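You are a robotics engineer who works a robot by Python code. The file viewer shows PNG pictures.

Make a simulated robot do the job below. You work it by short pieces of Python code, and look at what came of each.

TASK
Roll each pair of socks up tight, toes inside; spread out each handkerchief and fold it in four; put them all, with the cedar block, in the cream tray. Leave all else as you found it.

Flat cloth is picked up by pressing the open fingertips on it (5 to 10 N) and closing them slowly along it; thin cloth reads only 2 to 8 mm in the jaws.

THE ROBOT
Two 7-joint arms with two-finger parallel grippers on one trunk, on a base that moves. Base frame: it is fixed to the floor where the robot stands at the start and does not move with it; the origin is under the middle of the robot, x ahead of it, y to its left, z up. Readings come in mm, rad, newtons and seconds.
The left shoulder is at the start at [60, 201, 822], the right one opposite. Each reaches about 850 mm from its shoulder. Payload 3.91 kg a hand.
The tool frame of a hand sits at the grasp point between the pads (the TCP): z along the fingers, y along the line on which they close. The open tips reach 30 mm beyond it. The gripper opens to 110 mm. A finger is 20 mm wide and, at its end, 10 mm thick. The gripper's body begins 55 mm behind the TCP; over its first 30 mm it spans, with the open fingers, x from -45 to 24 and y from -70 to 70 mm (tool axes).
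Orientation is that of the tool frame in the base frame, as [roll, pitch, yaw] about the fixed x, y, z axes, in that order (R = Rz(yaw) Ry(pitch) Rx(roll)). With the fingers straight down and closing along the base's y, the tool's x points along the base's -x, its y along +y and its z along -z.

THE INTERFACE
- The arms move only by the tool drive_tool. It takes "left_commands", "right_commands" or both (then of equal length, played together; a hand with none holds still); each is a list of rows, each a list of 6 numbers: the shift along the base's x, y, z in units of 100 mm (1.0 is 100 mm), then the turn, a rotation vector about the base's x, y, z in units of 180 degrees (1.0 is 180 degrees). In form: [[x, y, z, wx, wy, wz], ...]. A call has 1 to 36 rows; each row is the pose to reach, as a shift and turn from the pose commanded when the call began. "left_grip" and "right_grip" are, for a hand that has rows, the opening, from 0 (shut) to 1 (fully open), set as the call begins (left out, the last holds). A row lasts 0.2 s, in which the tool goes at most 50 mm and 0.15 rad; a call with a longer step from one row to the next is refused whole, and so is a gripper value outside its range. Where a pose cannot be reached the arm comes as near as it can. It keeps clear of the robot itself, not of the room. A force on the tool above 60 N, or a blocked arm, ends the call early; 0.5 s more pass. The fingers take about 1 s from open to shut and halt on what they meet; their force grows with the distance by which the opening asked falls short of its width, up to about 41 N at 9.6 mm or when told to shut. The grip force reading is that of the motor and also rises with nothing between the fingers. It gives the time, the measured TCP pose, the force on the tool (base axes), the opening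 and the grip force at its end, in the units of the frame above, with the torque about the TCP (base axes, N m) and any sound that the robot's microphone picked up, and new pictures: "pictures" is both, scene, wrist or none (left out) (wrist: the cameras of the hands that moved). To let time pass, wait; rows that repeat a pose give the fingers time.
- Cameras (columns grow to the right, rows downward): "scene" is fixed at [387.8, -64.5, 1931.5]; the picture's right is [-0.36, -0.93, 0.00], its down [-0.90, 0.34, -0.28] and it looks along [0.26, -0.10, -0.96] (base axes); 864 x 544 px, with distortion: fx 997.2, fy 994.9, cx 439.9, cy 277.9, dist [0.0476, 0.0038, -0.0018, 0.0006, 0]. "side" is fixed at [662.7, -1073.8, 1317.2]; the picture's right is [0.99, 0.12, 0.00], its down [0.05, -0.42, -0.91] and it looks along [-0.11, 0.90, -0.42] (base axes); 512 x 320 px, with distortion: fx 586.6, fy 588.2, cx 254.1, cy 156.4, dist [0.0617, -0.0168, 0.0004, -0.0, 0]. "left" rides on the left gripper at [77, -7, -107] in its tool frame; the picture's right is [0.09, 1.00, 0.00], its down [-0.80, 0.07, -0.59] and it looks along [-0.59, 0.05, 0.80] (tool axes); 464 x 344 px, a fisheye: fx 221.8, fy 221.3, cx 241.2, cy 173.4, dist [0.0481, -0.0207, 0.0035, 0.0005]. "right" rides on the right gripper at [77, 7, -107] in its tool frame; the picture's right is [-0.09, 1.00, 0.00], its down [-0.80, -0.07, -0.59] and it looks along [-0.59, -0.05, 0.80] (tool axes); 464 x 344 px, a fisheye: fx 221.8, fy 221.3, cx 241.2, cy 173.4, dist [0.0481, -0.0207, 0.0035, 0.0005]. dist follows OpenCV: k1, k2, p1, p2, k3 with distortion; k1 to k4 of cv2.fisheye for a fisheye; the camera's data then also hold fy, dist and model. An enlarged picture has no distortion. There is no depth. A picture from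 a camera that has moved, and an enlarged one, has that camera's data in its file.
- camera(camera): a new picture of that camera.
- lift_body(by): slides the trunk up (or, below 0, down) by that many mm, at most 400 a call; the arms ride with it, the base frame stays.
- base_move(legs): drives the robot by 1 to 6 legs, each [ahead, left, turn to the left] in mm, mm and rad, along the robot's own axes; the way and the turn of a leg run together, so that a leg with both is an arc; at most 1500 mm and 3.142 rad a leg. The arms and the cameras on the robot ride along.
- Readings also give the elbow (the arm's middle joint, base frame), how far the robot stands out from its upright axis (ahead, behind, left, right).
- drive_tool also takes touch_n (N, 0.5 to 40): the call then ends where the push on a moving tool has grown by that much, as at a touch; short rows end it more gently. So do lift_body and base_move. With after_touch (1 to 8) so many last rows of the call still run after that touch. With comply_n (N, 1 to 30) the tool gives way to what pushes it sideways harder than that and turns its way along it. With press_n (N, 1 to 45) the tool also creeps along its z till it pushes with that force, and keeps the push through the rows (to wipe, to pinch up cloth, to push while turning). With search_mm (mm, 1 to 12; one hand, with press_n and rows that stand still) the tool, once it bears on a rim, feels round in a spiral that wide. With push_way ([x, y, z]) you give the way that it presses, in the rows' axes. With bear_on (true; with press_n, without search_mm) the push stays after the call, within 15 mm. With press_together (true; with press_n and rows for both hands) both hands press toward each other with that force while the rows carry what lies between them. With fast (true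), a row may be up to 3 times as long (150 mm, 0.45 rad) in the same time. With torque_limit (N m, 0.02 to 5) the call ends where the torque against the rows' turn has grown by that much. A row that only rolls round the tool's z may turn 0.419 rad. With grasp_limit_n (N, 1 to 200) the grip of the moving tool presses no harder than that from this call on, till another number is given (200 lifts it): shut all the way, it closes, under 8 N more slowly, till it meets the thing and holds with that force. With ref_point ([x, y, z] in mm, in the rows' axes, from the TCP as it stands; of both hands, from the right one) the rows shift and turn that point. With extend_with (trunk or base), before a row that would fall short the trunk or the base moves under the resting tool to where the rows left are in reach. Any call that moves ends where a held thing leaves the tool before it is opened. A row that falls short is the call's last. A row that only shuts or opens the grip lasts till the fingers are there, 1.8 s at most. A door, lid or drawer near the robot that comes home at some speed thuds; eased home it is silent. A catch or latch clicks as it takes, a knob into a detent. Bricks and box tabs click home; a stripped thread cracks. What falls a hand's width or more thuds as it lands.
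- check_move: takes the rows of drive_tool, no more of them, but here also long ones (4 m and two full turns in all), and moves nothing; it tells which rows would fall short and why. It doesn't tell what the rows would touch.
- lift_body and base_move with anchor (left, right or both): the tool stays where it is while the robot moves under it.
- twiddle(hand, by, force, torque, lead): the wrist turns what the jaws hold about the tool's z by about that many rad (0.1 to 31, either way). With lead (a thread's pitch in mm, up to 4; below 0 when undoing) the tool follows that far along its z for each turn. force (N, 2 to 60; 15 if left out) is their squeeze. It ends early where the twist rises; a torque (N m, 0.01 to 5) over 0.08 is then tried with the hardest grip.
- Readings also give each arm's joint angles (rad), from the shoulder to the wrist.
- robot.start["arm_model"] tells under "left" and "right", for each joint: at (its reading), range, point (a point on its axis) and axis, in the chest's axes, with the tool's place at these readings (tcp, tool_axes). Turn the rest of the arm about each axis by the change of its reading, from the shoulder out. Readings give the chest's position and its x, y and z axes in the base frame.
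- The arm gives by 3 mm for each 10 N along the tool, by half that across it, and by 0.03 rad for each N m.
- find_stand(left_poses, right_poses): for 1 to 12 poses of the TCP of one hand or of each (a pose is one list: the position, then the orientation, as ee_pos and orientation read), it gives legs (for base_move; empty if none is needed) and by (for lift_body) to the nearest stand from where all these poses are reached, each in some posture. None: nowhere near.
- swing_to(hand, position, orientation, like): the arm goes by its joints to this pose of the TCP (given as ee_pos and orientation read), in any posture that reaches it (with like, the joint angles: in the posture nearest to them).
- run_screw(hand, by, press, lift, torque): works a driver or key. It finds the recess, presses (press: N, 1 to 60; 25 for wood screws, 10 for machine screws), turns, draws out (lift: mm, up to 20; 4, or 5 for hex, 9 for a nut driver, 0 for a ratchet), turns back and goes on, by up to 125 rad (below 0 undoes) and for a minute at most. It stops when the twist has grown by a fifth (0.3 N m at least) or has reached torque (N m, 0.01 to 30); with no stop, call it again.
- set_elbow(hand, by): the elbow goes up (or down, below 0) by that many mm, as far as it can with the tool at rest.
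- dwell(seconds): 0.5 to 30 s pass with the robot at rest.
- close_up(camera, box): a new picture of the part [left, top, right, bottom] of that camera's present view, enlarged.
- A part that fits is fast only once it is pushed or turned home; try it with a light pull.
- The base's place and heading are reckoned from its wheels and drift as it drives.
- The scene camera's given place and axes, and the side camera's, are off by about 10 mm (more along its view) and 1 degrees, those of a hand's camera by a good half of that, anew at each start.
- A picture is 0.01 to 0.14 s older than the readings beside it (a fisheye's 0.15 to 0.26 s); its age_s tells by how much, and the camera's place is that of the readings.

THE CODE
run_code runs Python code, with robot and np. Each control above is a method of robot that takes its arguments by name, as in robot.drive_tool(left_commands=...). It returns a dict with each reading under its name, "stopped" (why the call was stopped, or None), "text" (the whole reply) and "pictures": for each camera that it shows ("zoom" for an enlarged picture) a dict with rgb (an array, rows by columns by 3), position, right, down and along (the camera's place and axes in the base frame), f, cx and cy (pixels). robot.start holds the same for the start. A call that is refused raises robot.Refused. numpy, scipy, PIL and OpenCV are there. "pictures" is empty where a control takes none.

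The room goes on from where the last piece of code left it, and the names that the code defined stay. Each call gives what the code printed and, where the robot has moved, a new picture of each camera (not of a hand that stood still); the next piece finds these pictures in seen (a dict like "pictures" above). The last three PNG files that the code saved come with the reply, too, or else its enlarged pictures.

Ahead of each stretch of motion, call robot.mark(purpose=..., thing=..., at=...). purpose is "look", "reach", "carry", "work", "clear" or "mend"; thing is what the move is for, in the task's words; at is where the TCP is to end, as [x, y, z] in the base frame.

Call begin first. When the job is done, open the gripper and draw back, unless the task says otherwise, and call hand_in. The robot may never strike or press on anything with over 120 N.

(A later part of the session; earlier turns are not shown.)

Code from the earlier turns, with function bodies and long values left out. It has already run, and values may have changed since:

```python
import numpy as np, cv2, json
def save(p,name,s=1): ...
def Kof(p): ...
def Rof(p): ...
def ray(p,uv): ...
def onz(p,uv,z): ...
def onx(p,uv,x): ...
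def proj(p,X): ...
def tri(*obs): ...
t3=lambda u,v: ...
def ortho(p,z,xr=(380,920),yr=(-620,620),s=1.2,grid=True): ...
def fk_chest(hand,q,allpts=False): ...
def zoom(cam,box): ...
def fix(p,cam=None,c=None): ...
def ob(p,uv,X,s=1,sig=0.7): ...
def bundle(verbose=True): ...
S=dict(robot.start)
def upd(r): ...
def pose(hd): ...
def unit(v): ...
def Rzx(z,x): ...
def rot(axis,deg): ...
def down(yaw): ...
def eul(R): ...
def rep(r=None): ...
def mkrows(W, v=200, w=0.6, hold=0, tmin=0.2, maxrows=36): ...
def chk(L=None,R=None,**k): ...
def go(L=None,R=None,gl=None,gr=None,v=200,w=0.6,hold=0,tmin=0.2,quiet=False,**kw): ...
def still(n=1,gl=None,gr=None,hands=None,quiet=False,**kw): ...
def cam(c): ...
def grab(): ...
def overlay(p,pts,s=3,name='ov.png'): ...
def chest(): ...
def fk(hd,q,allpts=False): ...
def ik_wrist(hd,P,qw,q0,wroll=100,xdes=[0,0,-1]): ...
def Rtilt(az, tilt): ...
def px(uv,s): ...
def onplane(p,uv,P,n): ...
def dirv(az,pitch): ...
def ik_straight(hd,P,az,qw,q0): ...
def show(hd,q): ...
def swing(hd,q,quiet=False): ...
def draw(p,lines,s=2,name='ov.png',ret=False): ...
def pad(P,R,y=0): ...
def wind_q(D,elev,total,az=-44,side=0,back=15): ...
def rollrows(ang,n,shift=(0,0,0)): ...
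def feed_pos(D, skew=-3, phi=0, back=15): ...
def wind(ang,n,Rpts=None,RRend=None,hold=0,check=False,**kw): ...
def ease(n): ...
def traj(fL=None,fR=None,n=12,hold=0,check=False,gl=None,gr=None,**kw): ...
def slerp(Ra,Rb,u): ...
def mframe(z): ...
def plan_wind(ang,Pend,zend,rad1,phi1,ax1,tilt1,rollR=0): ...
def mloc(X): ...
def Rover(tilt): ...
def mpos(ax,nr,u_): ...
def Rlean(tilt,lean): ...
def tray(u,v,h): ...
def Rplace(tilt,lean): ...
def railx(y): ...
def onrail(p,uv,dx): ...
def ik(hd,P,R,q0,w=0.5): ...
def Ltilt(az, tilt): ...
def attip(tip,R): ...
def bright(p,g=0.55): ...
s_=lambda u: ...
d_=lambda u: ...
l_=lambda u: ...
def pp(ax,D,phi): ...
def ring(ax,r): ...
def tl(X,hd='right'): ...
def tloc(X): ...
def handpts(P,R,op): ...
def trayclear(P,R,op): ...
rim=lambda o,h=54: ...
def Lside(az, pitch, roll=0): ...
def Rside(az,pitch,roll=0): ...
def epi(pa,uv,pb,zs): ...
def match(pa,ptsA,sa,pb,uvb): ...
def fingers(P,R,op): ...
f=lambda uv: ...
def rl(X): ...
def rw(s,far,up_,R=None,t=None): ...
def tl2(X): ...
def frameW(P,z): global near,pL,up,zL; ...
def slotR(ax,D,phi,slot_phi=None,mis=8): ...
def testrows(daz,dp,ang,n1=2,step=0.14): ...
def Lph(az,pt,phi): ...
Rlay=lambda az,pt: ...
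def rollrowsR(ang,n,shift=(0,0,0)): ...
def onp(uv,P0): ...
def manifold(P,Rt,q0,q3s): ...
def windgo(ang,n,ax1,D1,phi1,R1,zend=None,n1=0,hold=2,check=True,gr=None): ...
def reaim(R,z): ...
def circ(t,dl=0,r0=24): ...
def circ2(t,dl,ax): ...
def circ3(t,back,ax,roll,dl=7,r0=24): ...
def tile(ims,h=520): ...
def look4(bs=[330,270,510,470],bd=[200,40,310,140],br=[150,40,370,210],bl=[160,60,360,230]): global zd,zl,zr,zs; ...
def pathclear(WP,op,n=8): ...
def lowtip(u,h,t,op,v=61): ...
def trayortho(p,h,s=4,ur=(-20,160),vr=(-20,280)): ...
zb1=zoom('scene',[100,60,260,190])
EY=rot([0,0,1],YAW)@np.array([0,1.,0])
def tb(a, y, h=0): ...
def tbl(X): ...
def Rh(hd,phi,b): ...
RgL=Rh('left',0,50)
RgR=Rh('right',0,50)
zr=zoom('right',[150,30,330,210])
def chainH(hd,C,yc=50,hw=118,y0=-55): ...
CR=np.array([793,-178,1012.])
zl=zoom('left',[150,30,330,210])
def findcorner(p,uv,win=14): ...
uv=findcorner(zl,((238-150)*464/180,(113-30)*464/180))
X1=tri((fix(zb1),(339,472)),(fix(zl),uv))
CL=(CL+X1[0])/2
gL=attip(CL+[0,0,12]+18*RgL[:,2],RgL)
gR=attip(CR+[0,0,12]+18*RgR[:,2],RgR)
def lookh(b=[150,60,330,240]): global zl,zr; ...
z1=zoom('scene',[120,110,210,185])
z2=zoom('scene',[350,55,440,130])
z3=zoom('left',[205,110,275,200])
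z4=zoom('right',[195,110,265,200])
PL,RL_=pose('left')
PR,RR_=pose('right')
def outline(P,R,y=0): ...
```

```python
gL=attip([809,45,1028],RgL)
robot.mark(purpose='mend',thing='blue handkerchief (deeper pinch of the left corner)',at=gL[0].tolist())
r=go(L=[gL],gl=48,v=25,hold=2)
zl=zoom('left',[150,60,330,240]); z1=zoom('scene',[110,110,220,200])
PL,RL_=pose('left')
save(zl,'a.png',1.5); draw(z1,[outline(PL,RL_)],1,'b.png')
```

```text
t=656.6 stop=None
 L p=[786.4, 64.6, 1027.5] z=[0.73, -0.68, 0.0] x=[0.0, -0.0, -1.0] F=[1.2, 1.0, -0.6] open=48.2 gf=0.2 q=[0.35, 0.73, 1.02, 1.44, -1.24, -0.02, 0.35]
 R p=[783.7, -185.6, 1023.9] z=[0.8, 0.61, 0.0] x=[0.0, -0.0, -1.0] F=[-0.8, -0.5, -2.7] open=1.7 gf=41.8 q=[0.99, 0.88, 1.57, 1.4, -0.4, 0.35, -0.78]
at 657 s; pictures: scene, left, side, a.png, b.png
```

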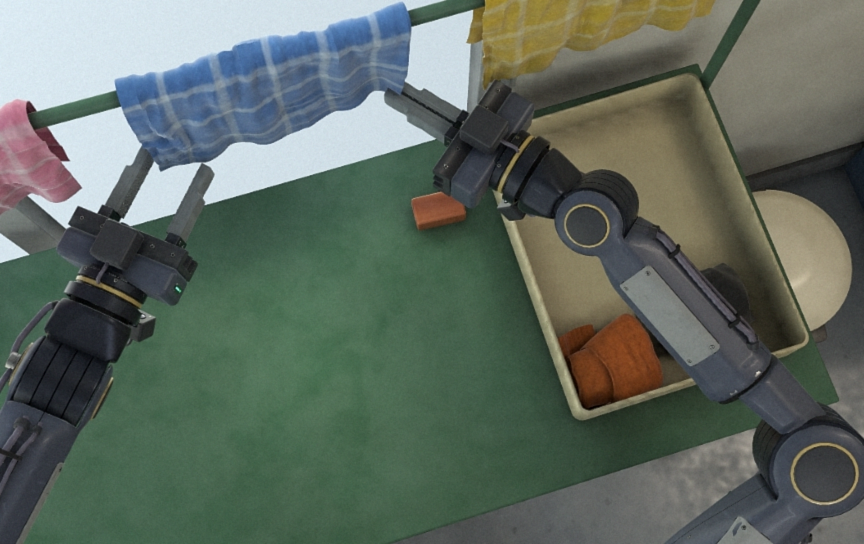

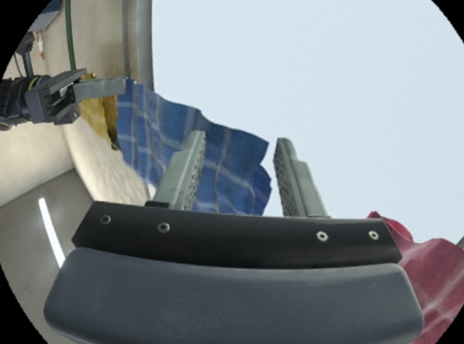

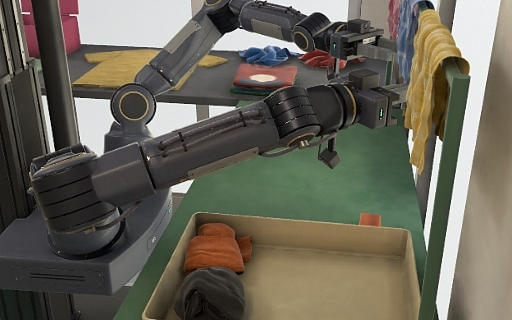

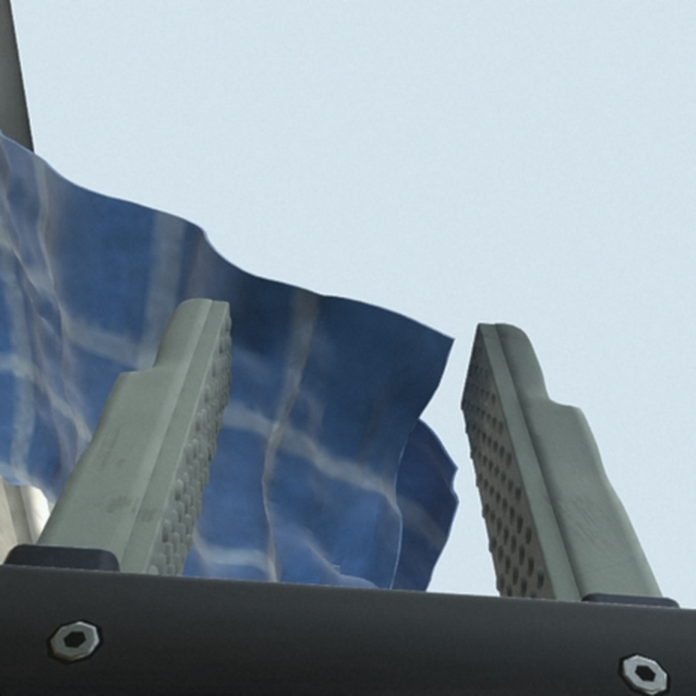

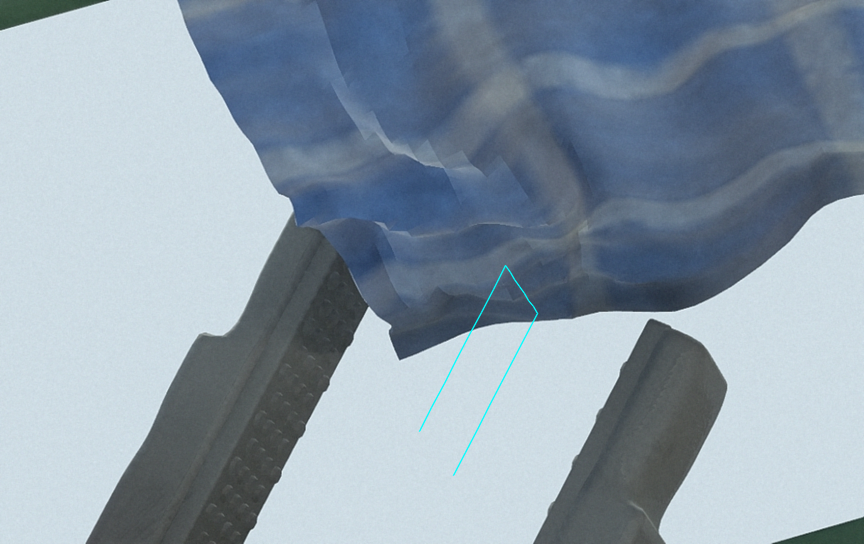

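```python
r=still(4,gl=0)
zl=zoom('left',[195,100,285,210]); z1=zoom('scene',[110,110,220,200])
PL,RL_=pose('left')
save(zl,'a.png',1.5); draw(z1,[outline(PL,RL_)],1,'b.png')
```

```text
t=659.1 stop=None
 L p=[786.3, 64.5, 1027.7] z=[0.74, -0.68, 0.0] x=[0.0, -0.0, -1.0] F=[1.1, 0.6, -0.5] open=1.7 gf=40.4 q=[0.36, 0.73, 1.04, 1.44, -1.24, -0.01, 0.35]
 R p=[783.7, -185.6, 1024.0] z=[0.8, 0.61, -0.0] x=[-0.0, 0.0, -1.0] F=[-0.9, -0.5, -2.5] open=1.7 gf=41.3 q=[0.99, 0.88, 1.57, 1.4, -0.4, 0.35, -0.78]
at 659 s; pictures: scene, left, side, a.png, b.png
```

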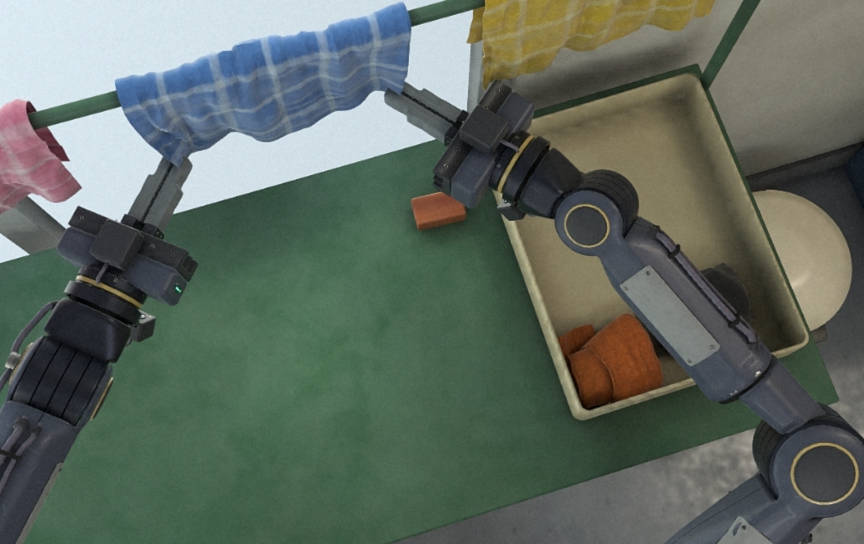

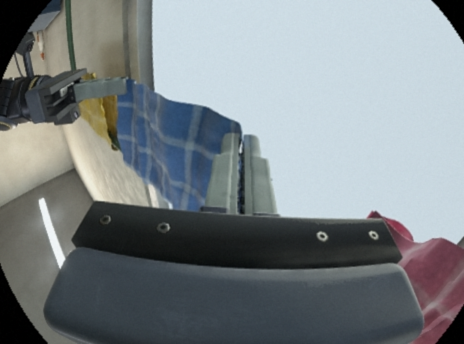

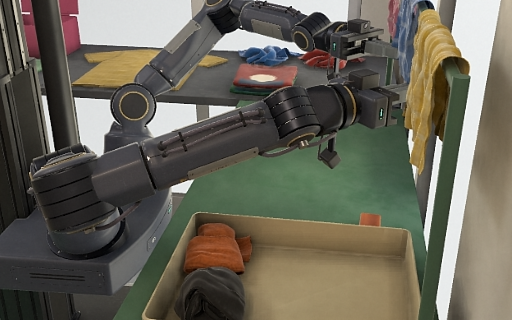

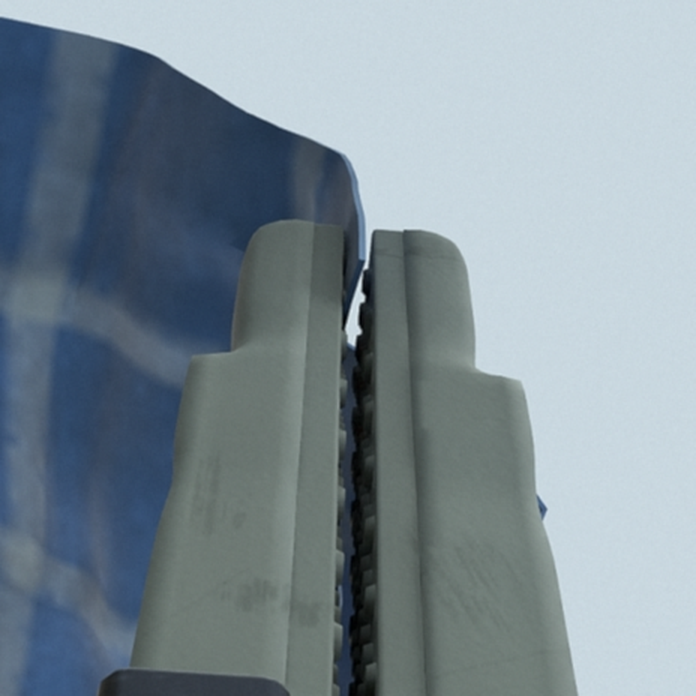

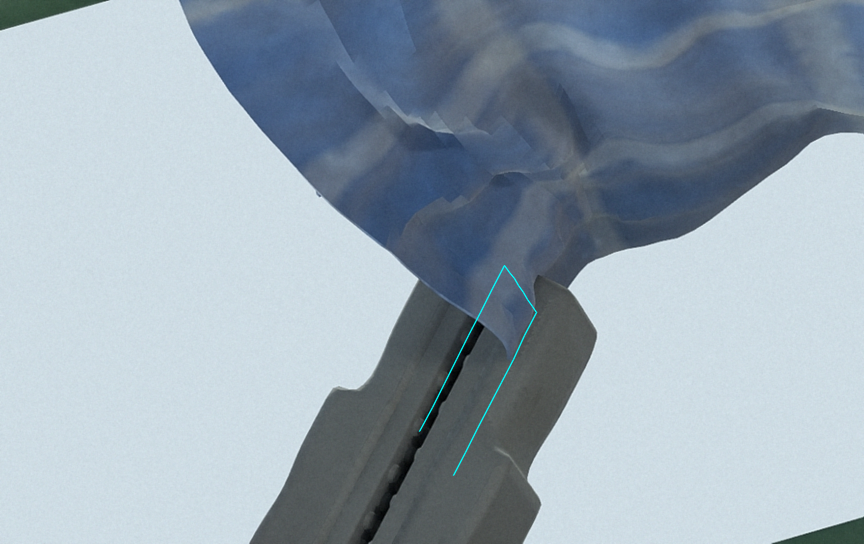

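```python
def tipof(hd): P,R=pose(hd); return P+30*R[:,2]
def two(seq):
    # seq rows: a, y centre, half width, h, phi, b
    return dict(L=[attip(tb(a,y+hw,h),Rh('left',ph,b)) for a,y,hw,h,ph,b in seq],R=[attip(tb(a,y-hw,h),Rh('right',ph,b)) for a,y,hw,h,ph,b in seq])
print(tbl(tipof('left')),tbl(tipof('right')))
W=two([(350,-40,110,272,20,44),(290,-30,113,298,45,34),(220,-10,114,312,68,25)])
r=chk(**W,v=90)
if 'every' in r['text']:
    robot.mark(purpose='carry',thing='blue handkerchief (off the rail)',at=W['L'][-1][0].tolist())
    r=go(**W,v=90,hold=3)
```

```text
[398.  64. 261.] [ 408. -147.  257.]
12 rows: every row is in reach
t=662.2 stop=None
 L p=[629.9, 120.6, 1091.2] z=[0.11, -0.92, -0.38] x=[-0.93, 0.05, -0.37] F=[1.2, 0.9, -0.3] open=1.7 gf=40.4 q=[0.57, 0.83, 1.74, 1.17, -0.44, 1.27, 0.49]
 R p=[614.8, -160.5, 1091.6] z=[0.21, 0.89, -0.4] x=[-0.93, 0.04, -0.38] F=[-0.9, -0.7, -1.2] open=1.7 gf=41.1 q=[0.99, 0.54, 1.52, 1.11, 0.09, 1.44, 0.12]
at 662 s; pictures: scene, right, left, side
```

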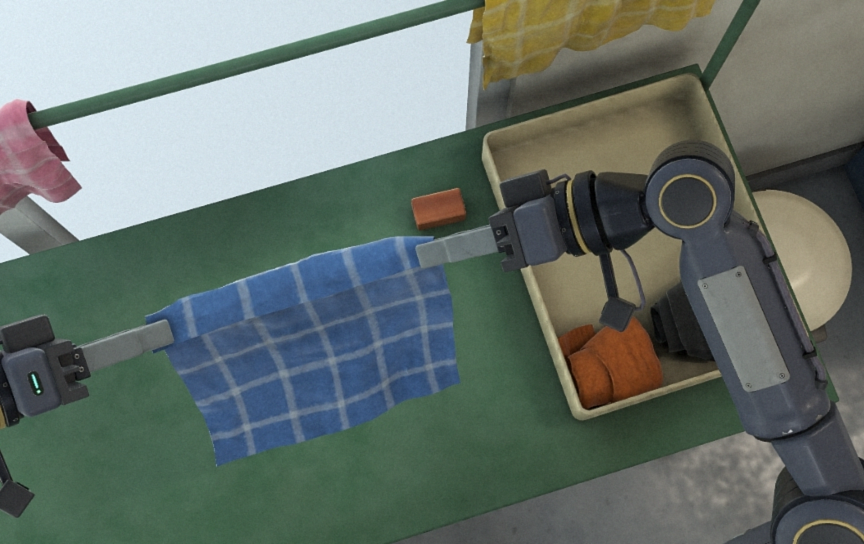

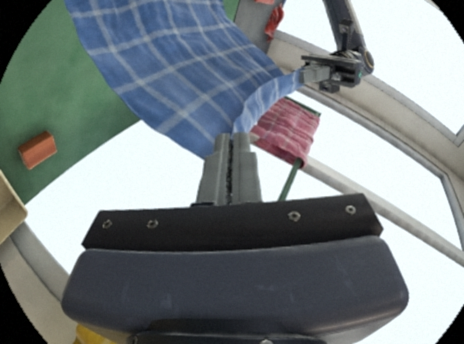

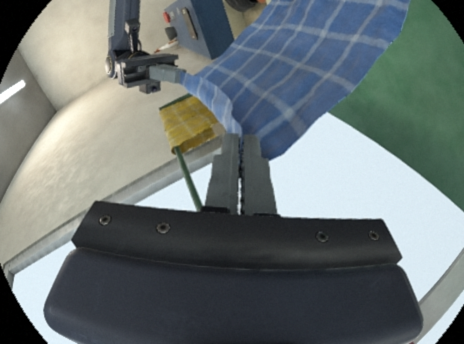

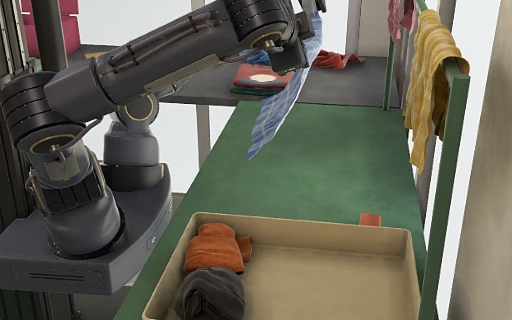

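```python
r=upd(robot.dwell(seconds=1.5))
zs=zoom('scene',[120,200,520,480]); zd=zoom('side',[220,0,400,200])
save(zs,'a.png',1.5); save(zd,'b.png',2.5)
lookh([110,0,390,260]); 
save(zs,'b.png',1.5); save(zd,'c.png',2.5)
```

```text
at 667 s; pictures: scene, side, a.png, b.png, c.png
```

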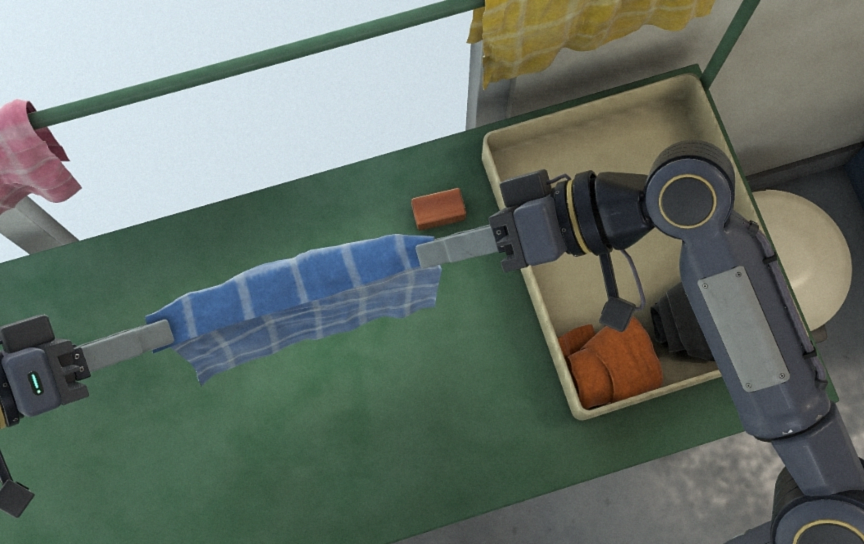

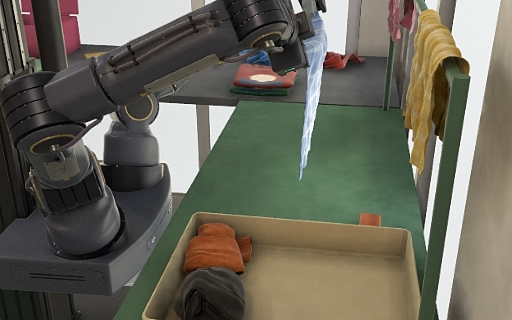

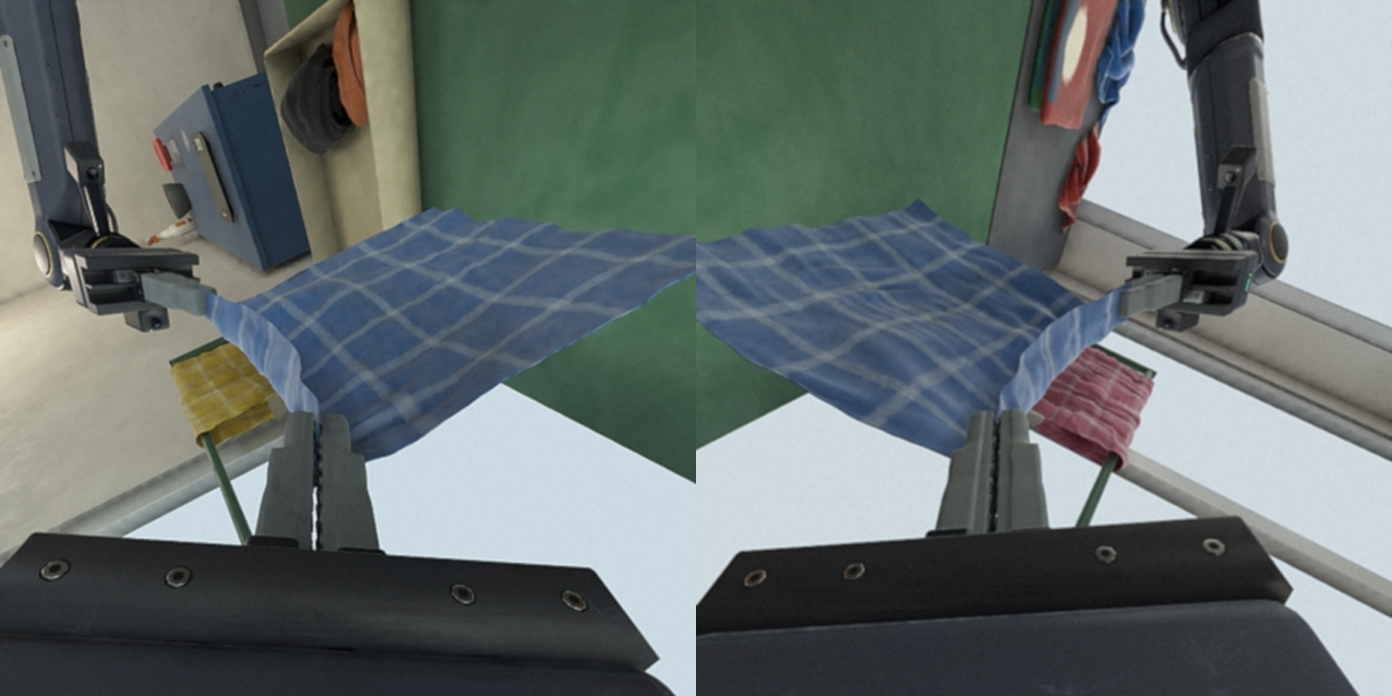

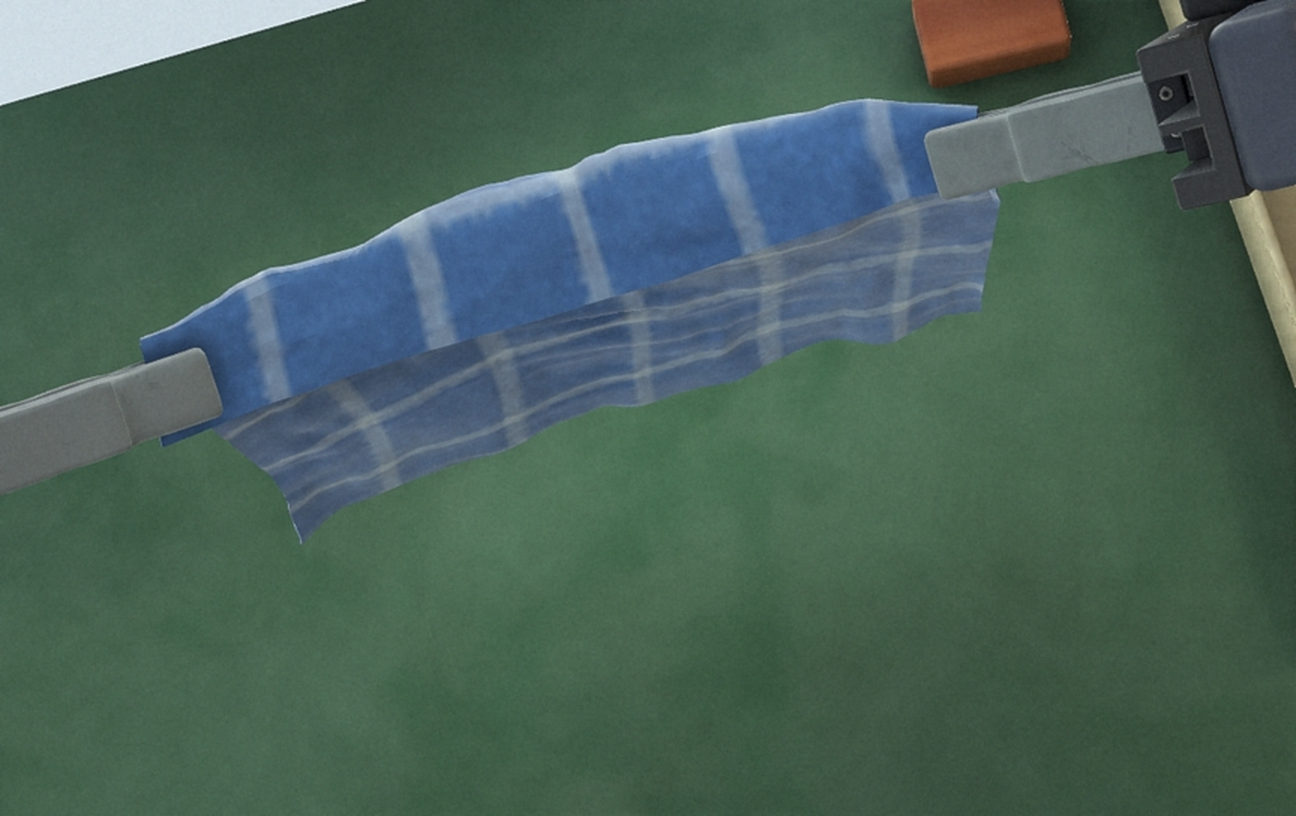

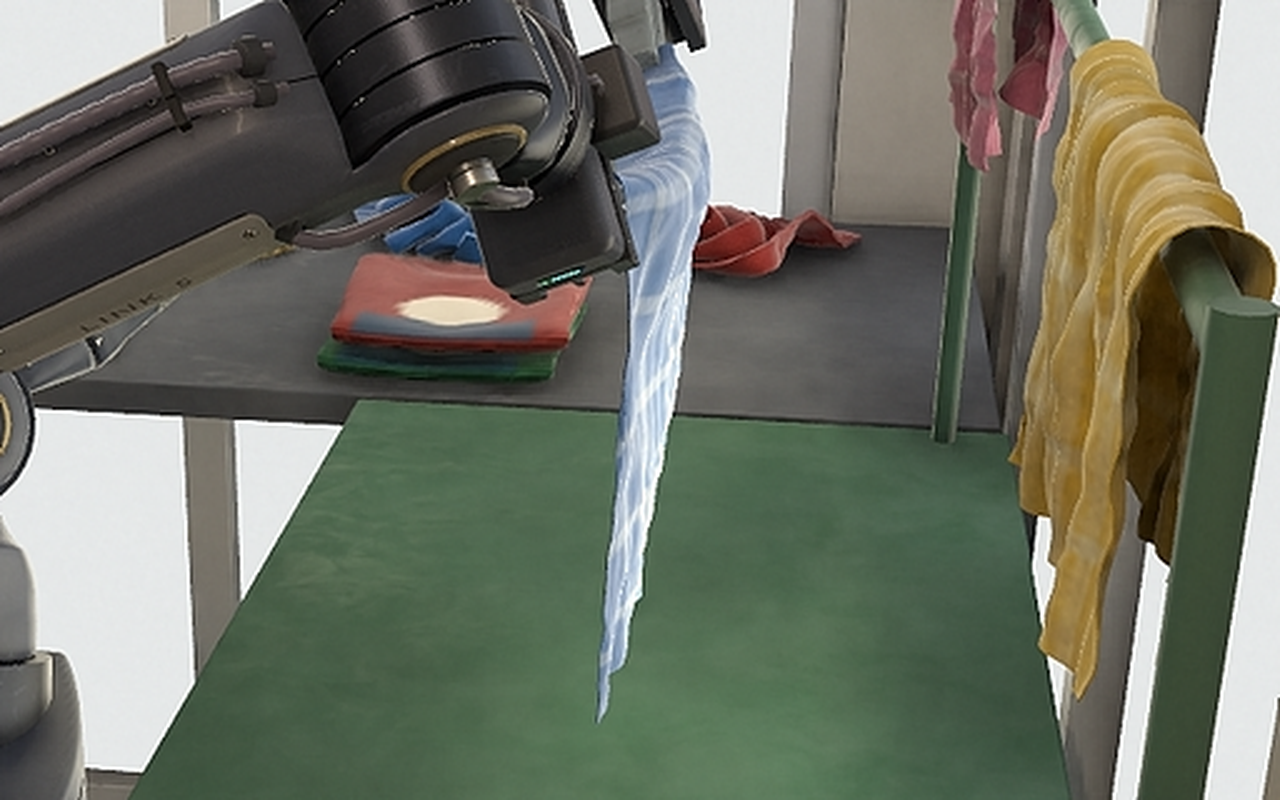

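```python
BL=tri((fix(zs),px((301,543),1.5)),(fix(zr),px((920-696,199),1.5))); BR=tri((fix(zs),px((980,310),1.5)),(fix(zl),px((433,207),1.5)),(fix(zd),px((598,722),2.5)))
print(BL,tbl(BL[0]),BR,tbl(BR[0]),np.linalg.norm(BL[0]-BR[0]))
PL,RL_=pose('left'); PR,RR_=pose('right')
cl=onplane(fix(zs),px((162,445),1.5),PL,RL_[:,1]); print('L corner',tl(cl,'left'),tl(onplane(fix(zs),px((143,350),1.5),PL,RL_[:,1]),'left'))
print('R edge',tl(onplane(fix(zs),px((977,110),1.5),PR,RR_[:,1]),'right'),tl(onplane(fix(zs),px((935,193),1.5),PR,RR_[:,1]),'right'))
print(tbl(tipof('left')),tbl(tipof('right')),S['left_elbow'],S['right_elbow'],S['left_ft_force'],S['right_ft_force'])
```

```text
(array([628.3, 118.8, 856.6]), [1.3, 1.3]) [214. 130.  90.] (array([ 630.1, -148.7,  838.9]), [0.4, 1.1, 1.4]) [ 229. -137.   72.] 268.09099201577067
L corner [13.  0. 12.] [-15.   0.  16.]
R edge [-13.  -0.  13.] [ 8. -0. 34.]
[220. 104. 313.] [ 220. -123.  312.] [403.0, 462.0, 989.0] [290.0, -383.0, 1044.0] [1.1, 0.8, -0.4] [-0.9, -1.0, -1.6]
at 667 s; pictures: none, as the robot has not moved
```

```python
seq=[(275,30,114.5,292,75,25),(292,50,114.5,262,82,25),(262,50,114.5,228,92,27),(212,50,114.5,193,102,30),(140,50,114.5,125,110,34),(70,50,114.5,58,106,39),(20,50,114.5,21,96,44),(-16,50,114.5,12,90,45)]
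W=two(seq); vv=[90,70,80,100,120,120,100,70]
r=chk(**W,v=vv)
if 'every' in r['text']:
    robot.mark(purpose='work',thing='blue handkerchief (spread it out on the table)',at=W['L'][-1][0].tolist())
    r=go(**W,v=vv,hold=1)
    print(S['left_elbow'],S['right_elbow'])
    lookh([110,20,390,260])
```

```text
28 rows: every row is in reach
t=673.3 stop=None
 L p=[401.2, 186.4, 799.6] z=[-0.04, -0.7, -0.71] x=[-1.0, 0.05, -0.0] F=[1.1, 0.8, -0.4] open=1.7 gf=41.2 q=[1.47, 0.92, 1.95, 2.33, -0.52, 1.07, 0.73]
 R p=[387.2, -84.9, 800.3] z=[0.04, 0.71, -0.7] x=[-1.0, 0.05, 0.0] F=[-0.8, -0.5, -0.7] open=1.7 gf=40.7 q=[1.98, 0.5, 2.08, 2.4, -0.0, 0.9, 0.19]
[219.0, 577.0, 923.0] [131.0, -388.0, 1049.0]
at 673 s; pictures: scene, right, left, side, a.png
```

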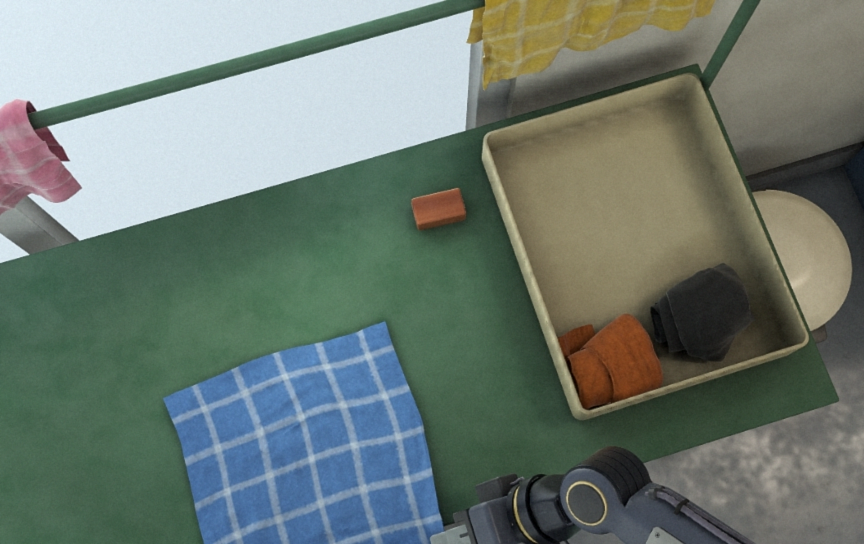

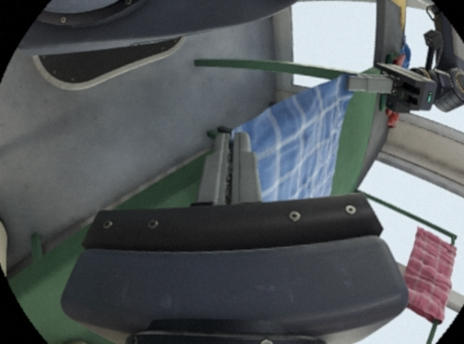

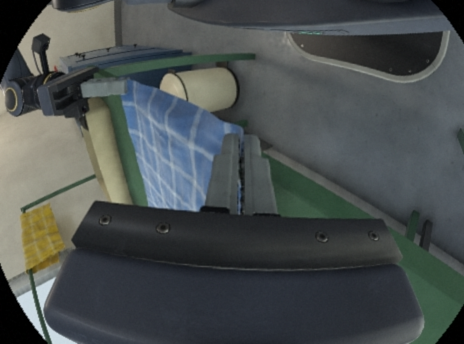

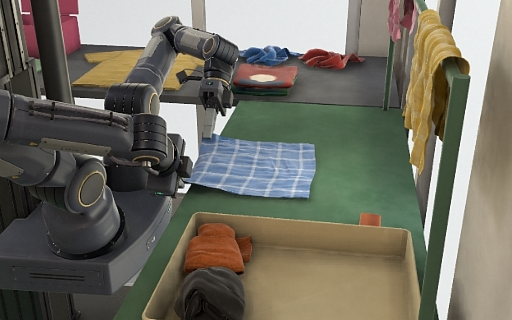

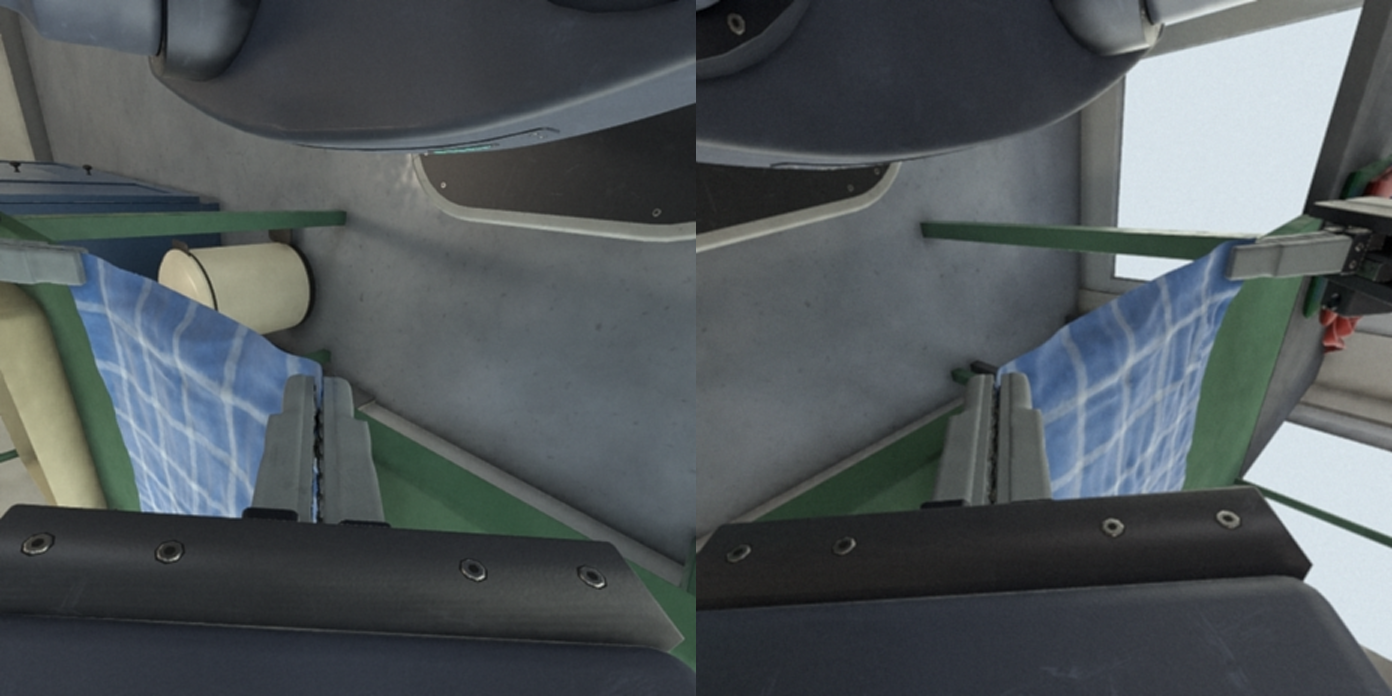

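```python
edge=[[tb(0,-300),tb(0,-100),tb(0,0),tb(0,100),tb(0,200),tb(0,400)],[tb(0,-300,-20),tb(0,-100,-20),tb(0,0,-20),tb(0,100,-20),tb(0,200,-20),tb(0,400,-20)]]
pl=cam('left');pr=cam('right'); zd=zoom('side',[160,110,330,215])
save(np.hstack([draw(pl,edge,1.7,ret=True),draw(pr,edge,1.7,ret=True)]),'a.png')
draw(zd,edge+fingers(*pose('left'),2)+fingers(*pose('right'),2),2.6,'b.png')
ps=cam('scene'); print([tbl(onz(fix(ps),uv,769)) for uv in [(164,398),(385,322)]])
```

```text
[array([234., 189.,   2.]), array([244., -80.,   2.])]
at 673 s; pictures: a.png, b.png
```

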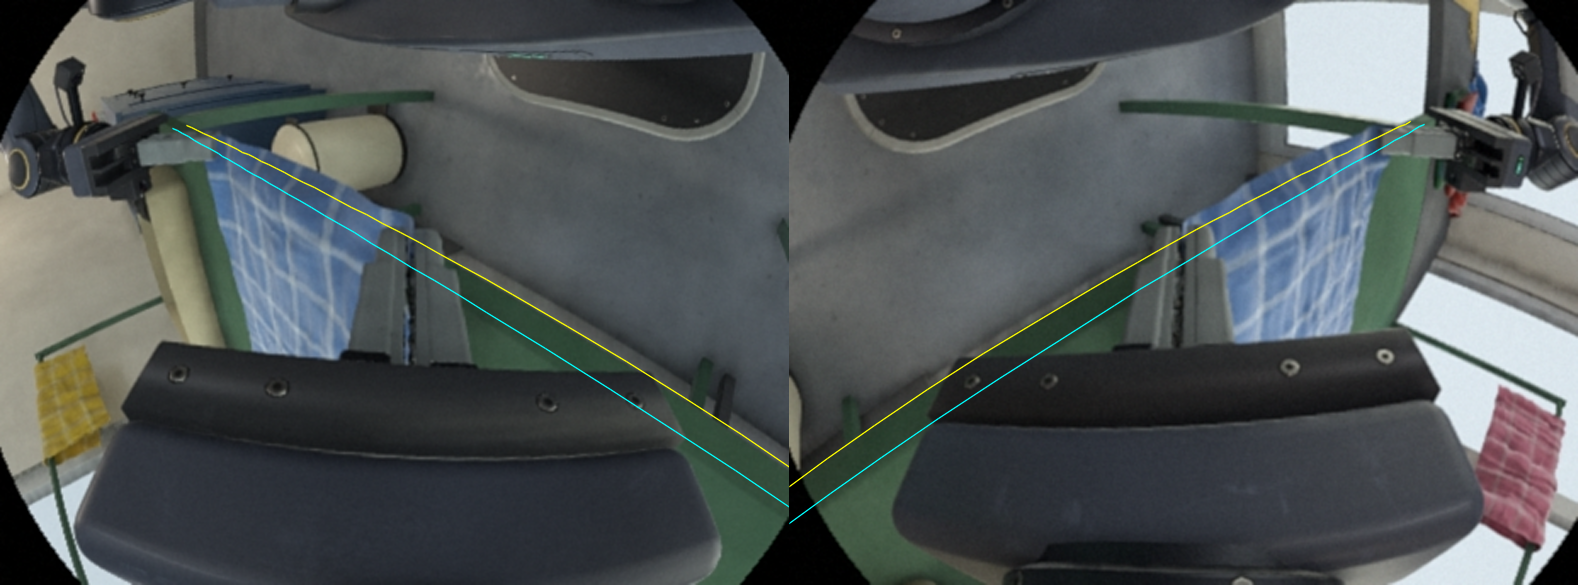

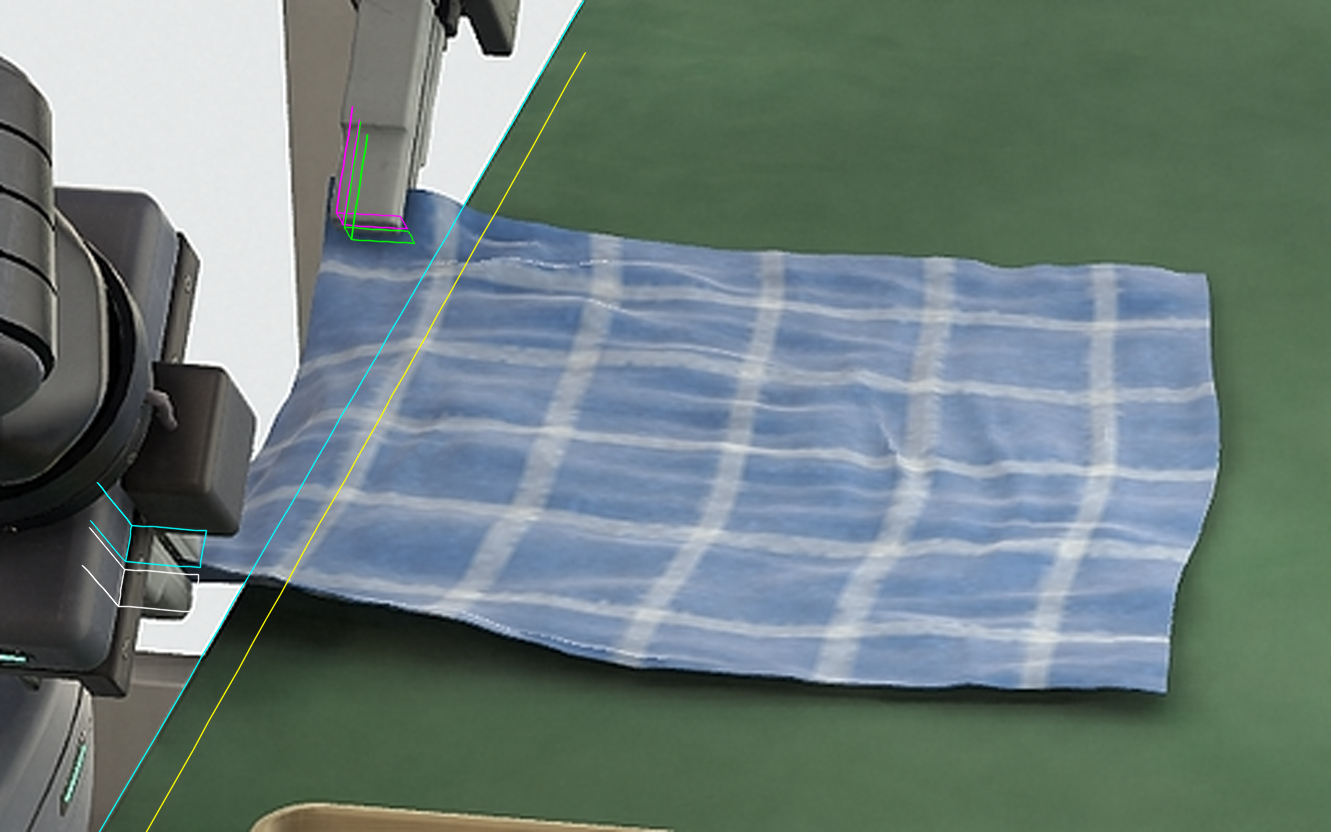

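```python
W=two([(-15,50,109,1,90,45)])
r=chk(**W,v=25)
robot.mark(purpose='clear',thing='blue handkerchief (let it lie spread out)',at=W['L'][-1][0].tolist())
r=go(**W,gl=50,gr=50,v=25,hold=6)
lookh([150,70,330,230]); zd=zoom('side',[160,110,330,215]); save(zd,'b.png',2.6)
```

```text
4 rows: every row is in reach
t=675.4 stop=None
 L p=[402.2, 180.9, 789.6] z=[-0.04, -0.71, -0.71] x=[-1.0, 0.05, 0.0] F=[0.8, 0.7, -0.1] open=49.8 gf=0.0 q=[1.45, 0.91, 1.9, 2.35, -0.54, 1.02, 0.74]
 R p=[389.1, -79.8, 789.0] z=[0.04, 0.7, -0.71] x=[-1.0, 0.05, -0.0] F=[-0.8, -0.4, -0.2] open=50.5 gf=0.0 q=[1.92, 0.47, 2.02, 2.42, 0.0, 0.84, 0.16]
at 675 s; pictures: scene, right, left, side, a.png, b.png
```

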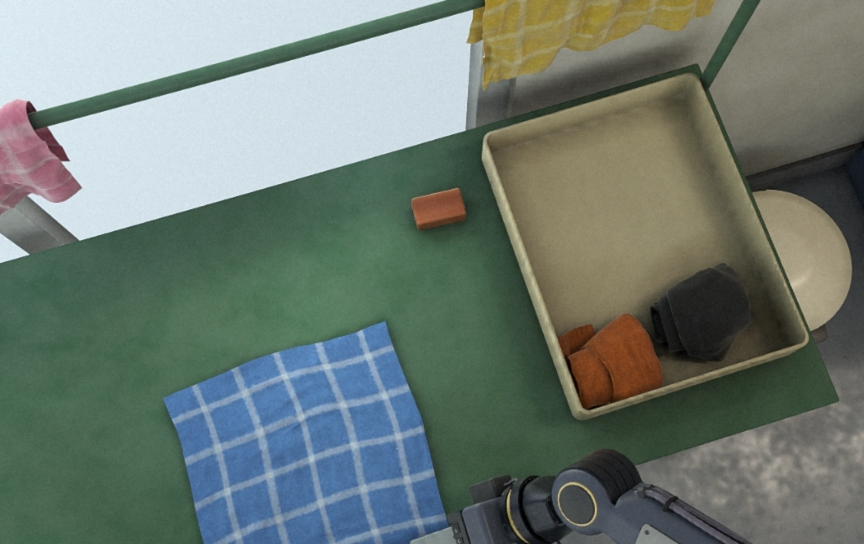

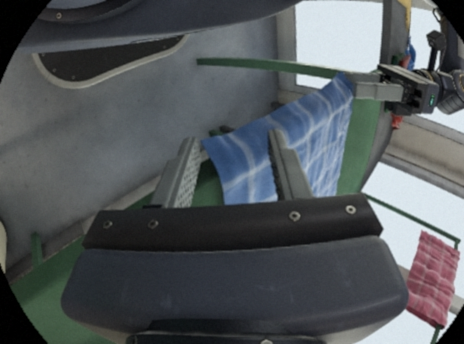

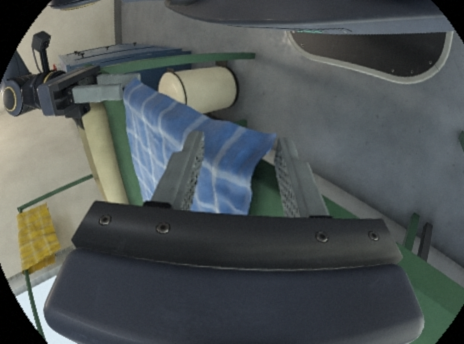

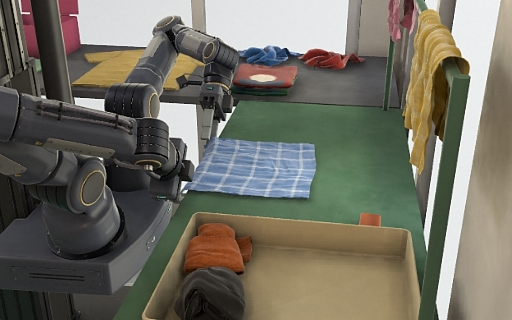

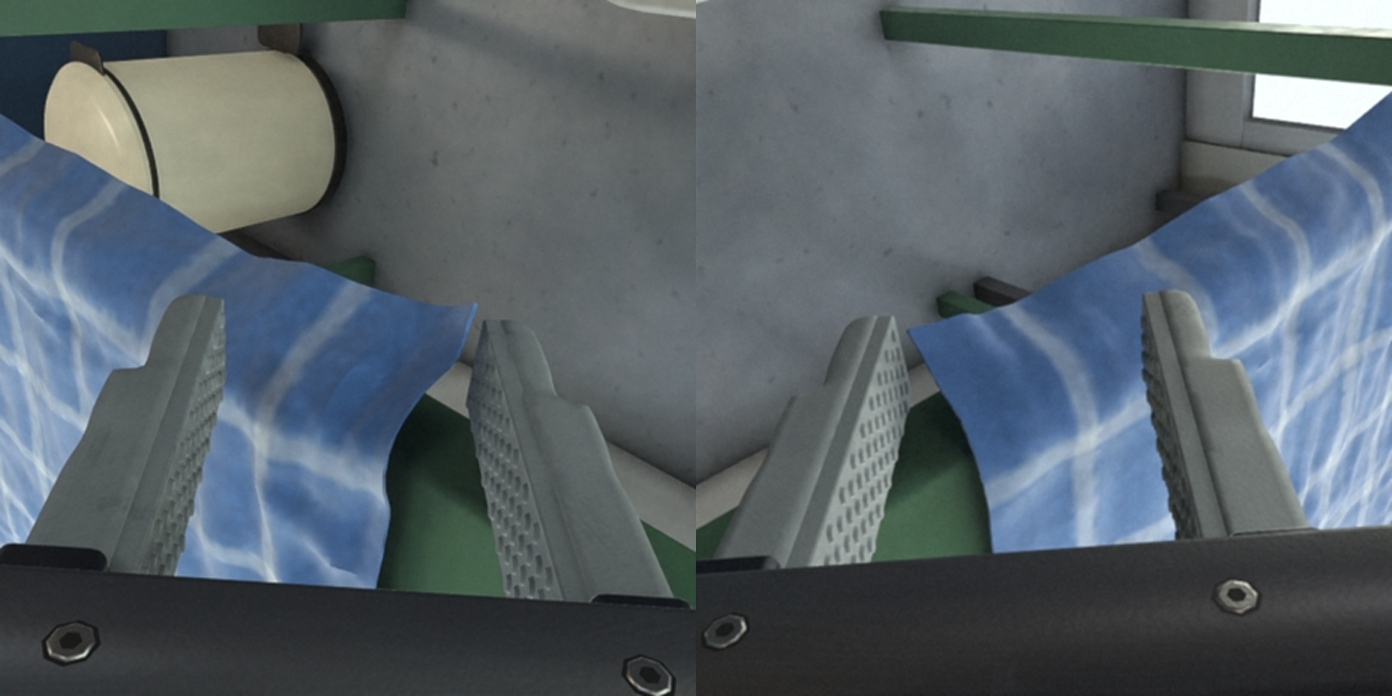

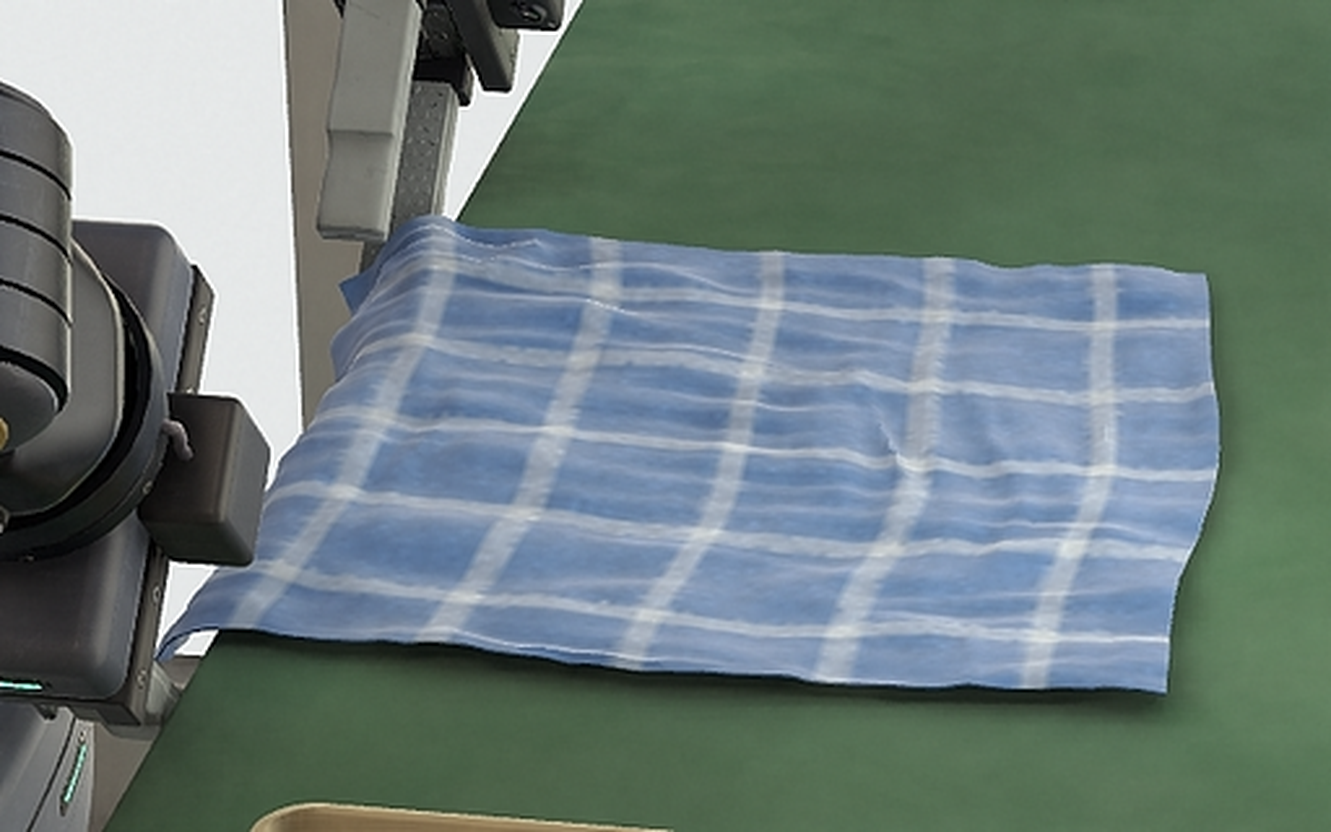

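```python
a=tri((fix(zd),px((340,287),2.6)),(fix(zl),px((476,304),1.5))); b=tri((fix(zd),px((158,660),2.6)),(fix(zr),px((908-696,329),1.5)))
print(a,tbl(a[0]),tl(a[0],'left')); print(b,tbl(b[0]),tl(b[0],'right'))
PL,RL_=pose('left'); PR,RR_=pose('right')
for uv in [(458,357),(415,405),(385,470)]: X=onplane(fix(zl),px(uv,1.5),tb(0,184),EY); print('L edge',tbl(X),tl(X,'left'))
for uv in [(935-696,375),(965-696,430),(985-696,490)]: X=onplane(fix(zr),px(uv,1.5),tb(0,-83),EY); print('R edge',tbl(X),tl(X,'right'))
```

```text
(array([387. , 177.5, 753.2]), [1.5, 1.5]) [-30. 176. -14.] [15. 23. 29.]
(array([385.5, -73.8, 753.9]), [4.1, 4.1]) [-19. -75. -13.] [  4. -21.  29.]
L edge [-25. 184.   0.] [10. 18. 13.]
L edge [-19. 184.  10.] [ 4. 11.  6.]
L edge [ -7. 184.  16.] [-8.  7.  2.]
R edge [-18. -83.   0.] [  4. -17.  14.]
R edge [ -8. -83.   7.] [ -7. -12.   9.]
R edge [  6. -83.  10.] [-21. -10.   7.]
at 675 s; pictures: none, as the robot has not moved
```

```python
W=two([(-16,50,100,-8,90,50)]); W2=two([(-16,50,104,4,90,48)])
for hd,k in (('left','L'),('right','R')):
    X=handpts(*W[k][0],58); T=tbl(X); print(hd,'lowest over table',T[T[:,0]>-2][:,2].min())
r=chk(L=W['L']+W2['L'],R=W['R']+W2['R'],v=30)
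if 'every' in r['text']:
    robot.mark(purpose='reach',thing='blue handkerchief (its two near corners)',at=W2['L'][-1][0].tolist())
    r=go(**W,gl=58,gr=58,v=30,quiet=True)
    r=go(**W2,gl=0,gr=0,v=25,hold=2)
lookh([170,90,310,220]); zd=zoom('side',[160,110,330,215]); save(zd,'b.png',2.6)
```

```text
left lowest over table 12.0
right lowest over table 12.0
6 rows: every row is in reach
t=678.5 stop=None
 L p=[400.8, 174.4, 793.9] z=[-0.03, -0.67, -0.75] x=[-1.0, 0.05, -0.0] F=[0.8, 0.5, -0.4] open=1.7 gf=40.7 q=[1.42, 0.85, 1.92, 2.35, -0.53, 1.01, 0.78]
 R p=[388.6, -73.5, 793.5] z=[0.03, 0.67, -0.74] x=[-1.0, 0.05, 0.0] F=[-0.6, -0.5, -1.1] open=1.7 gf=41.2 q=[1.93, 0.44, 2.09, 2.41, -0.01, 0.85, 0.23]
at 678 s; pictures: scene, right, left, side, a.png, b.png
```

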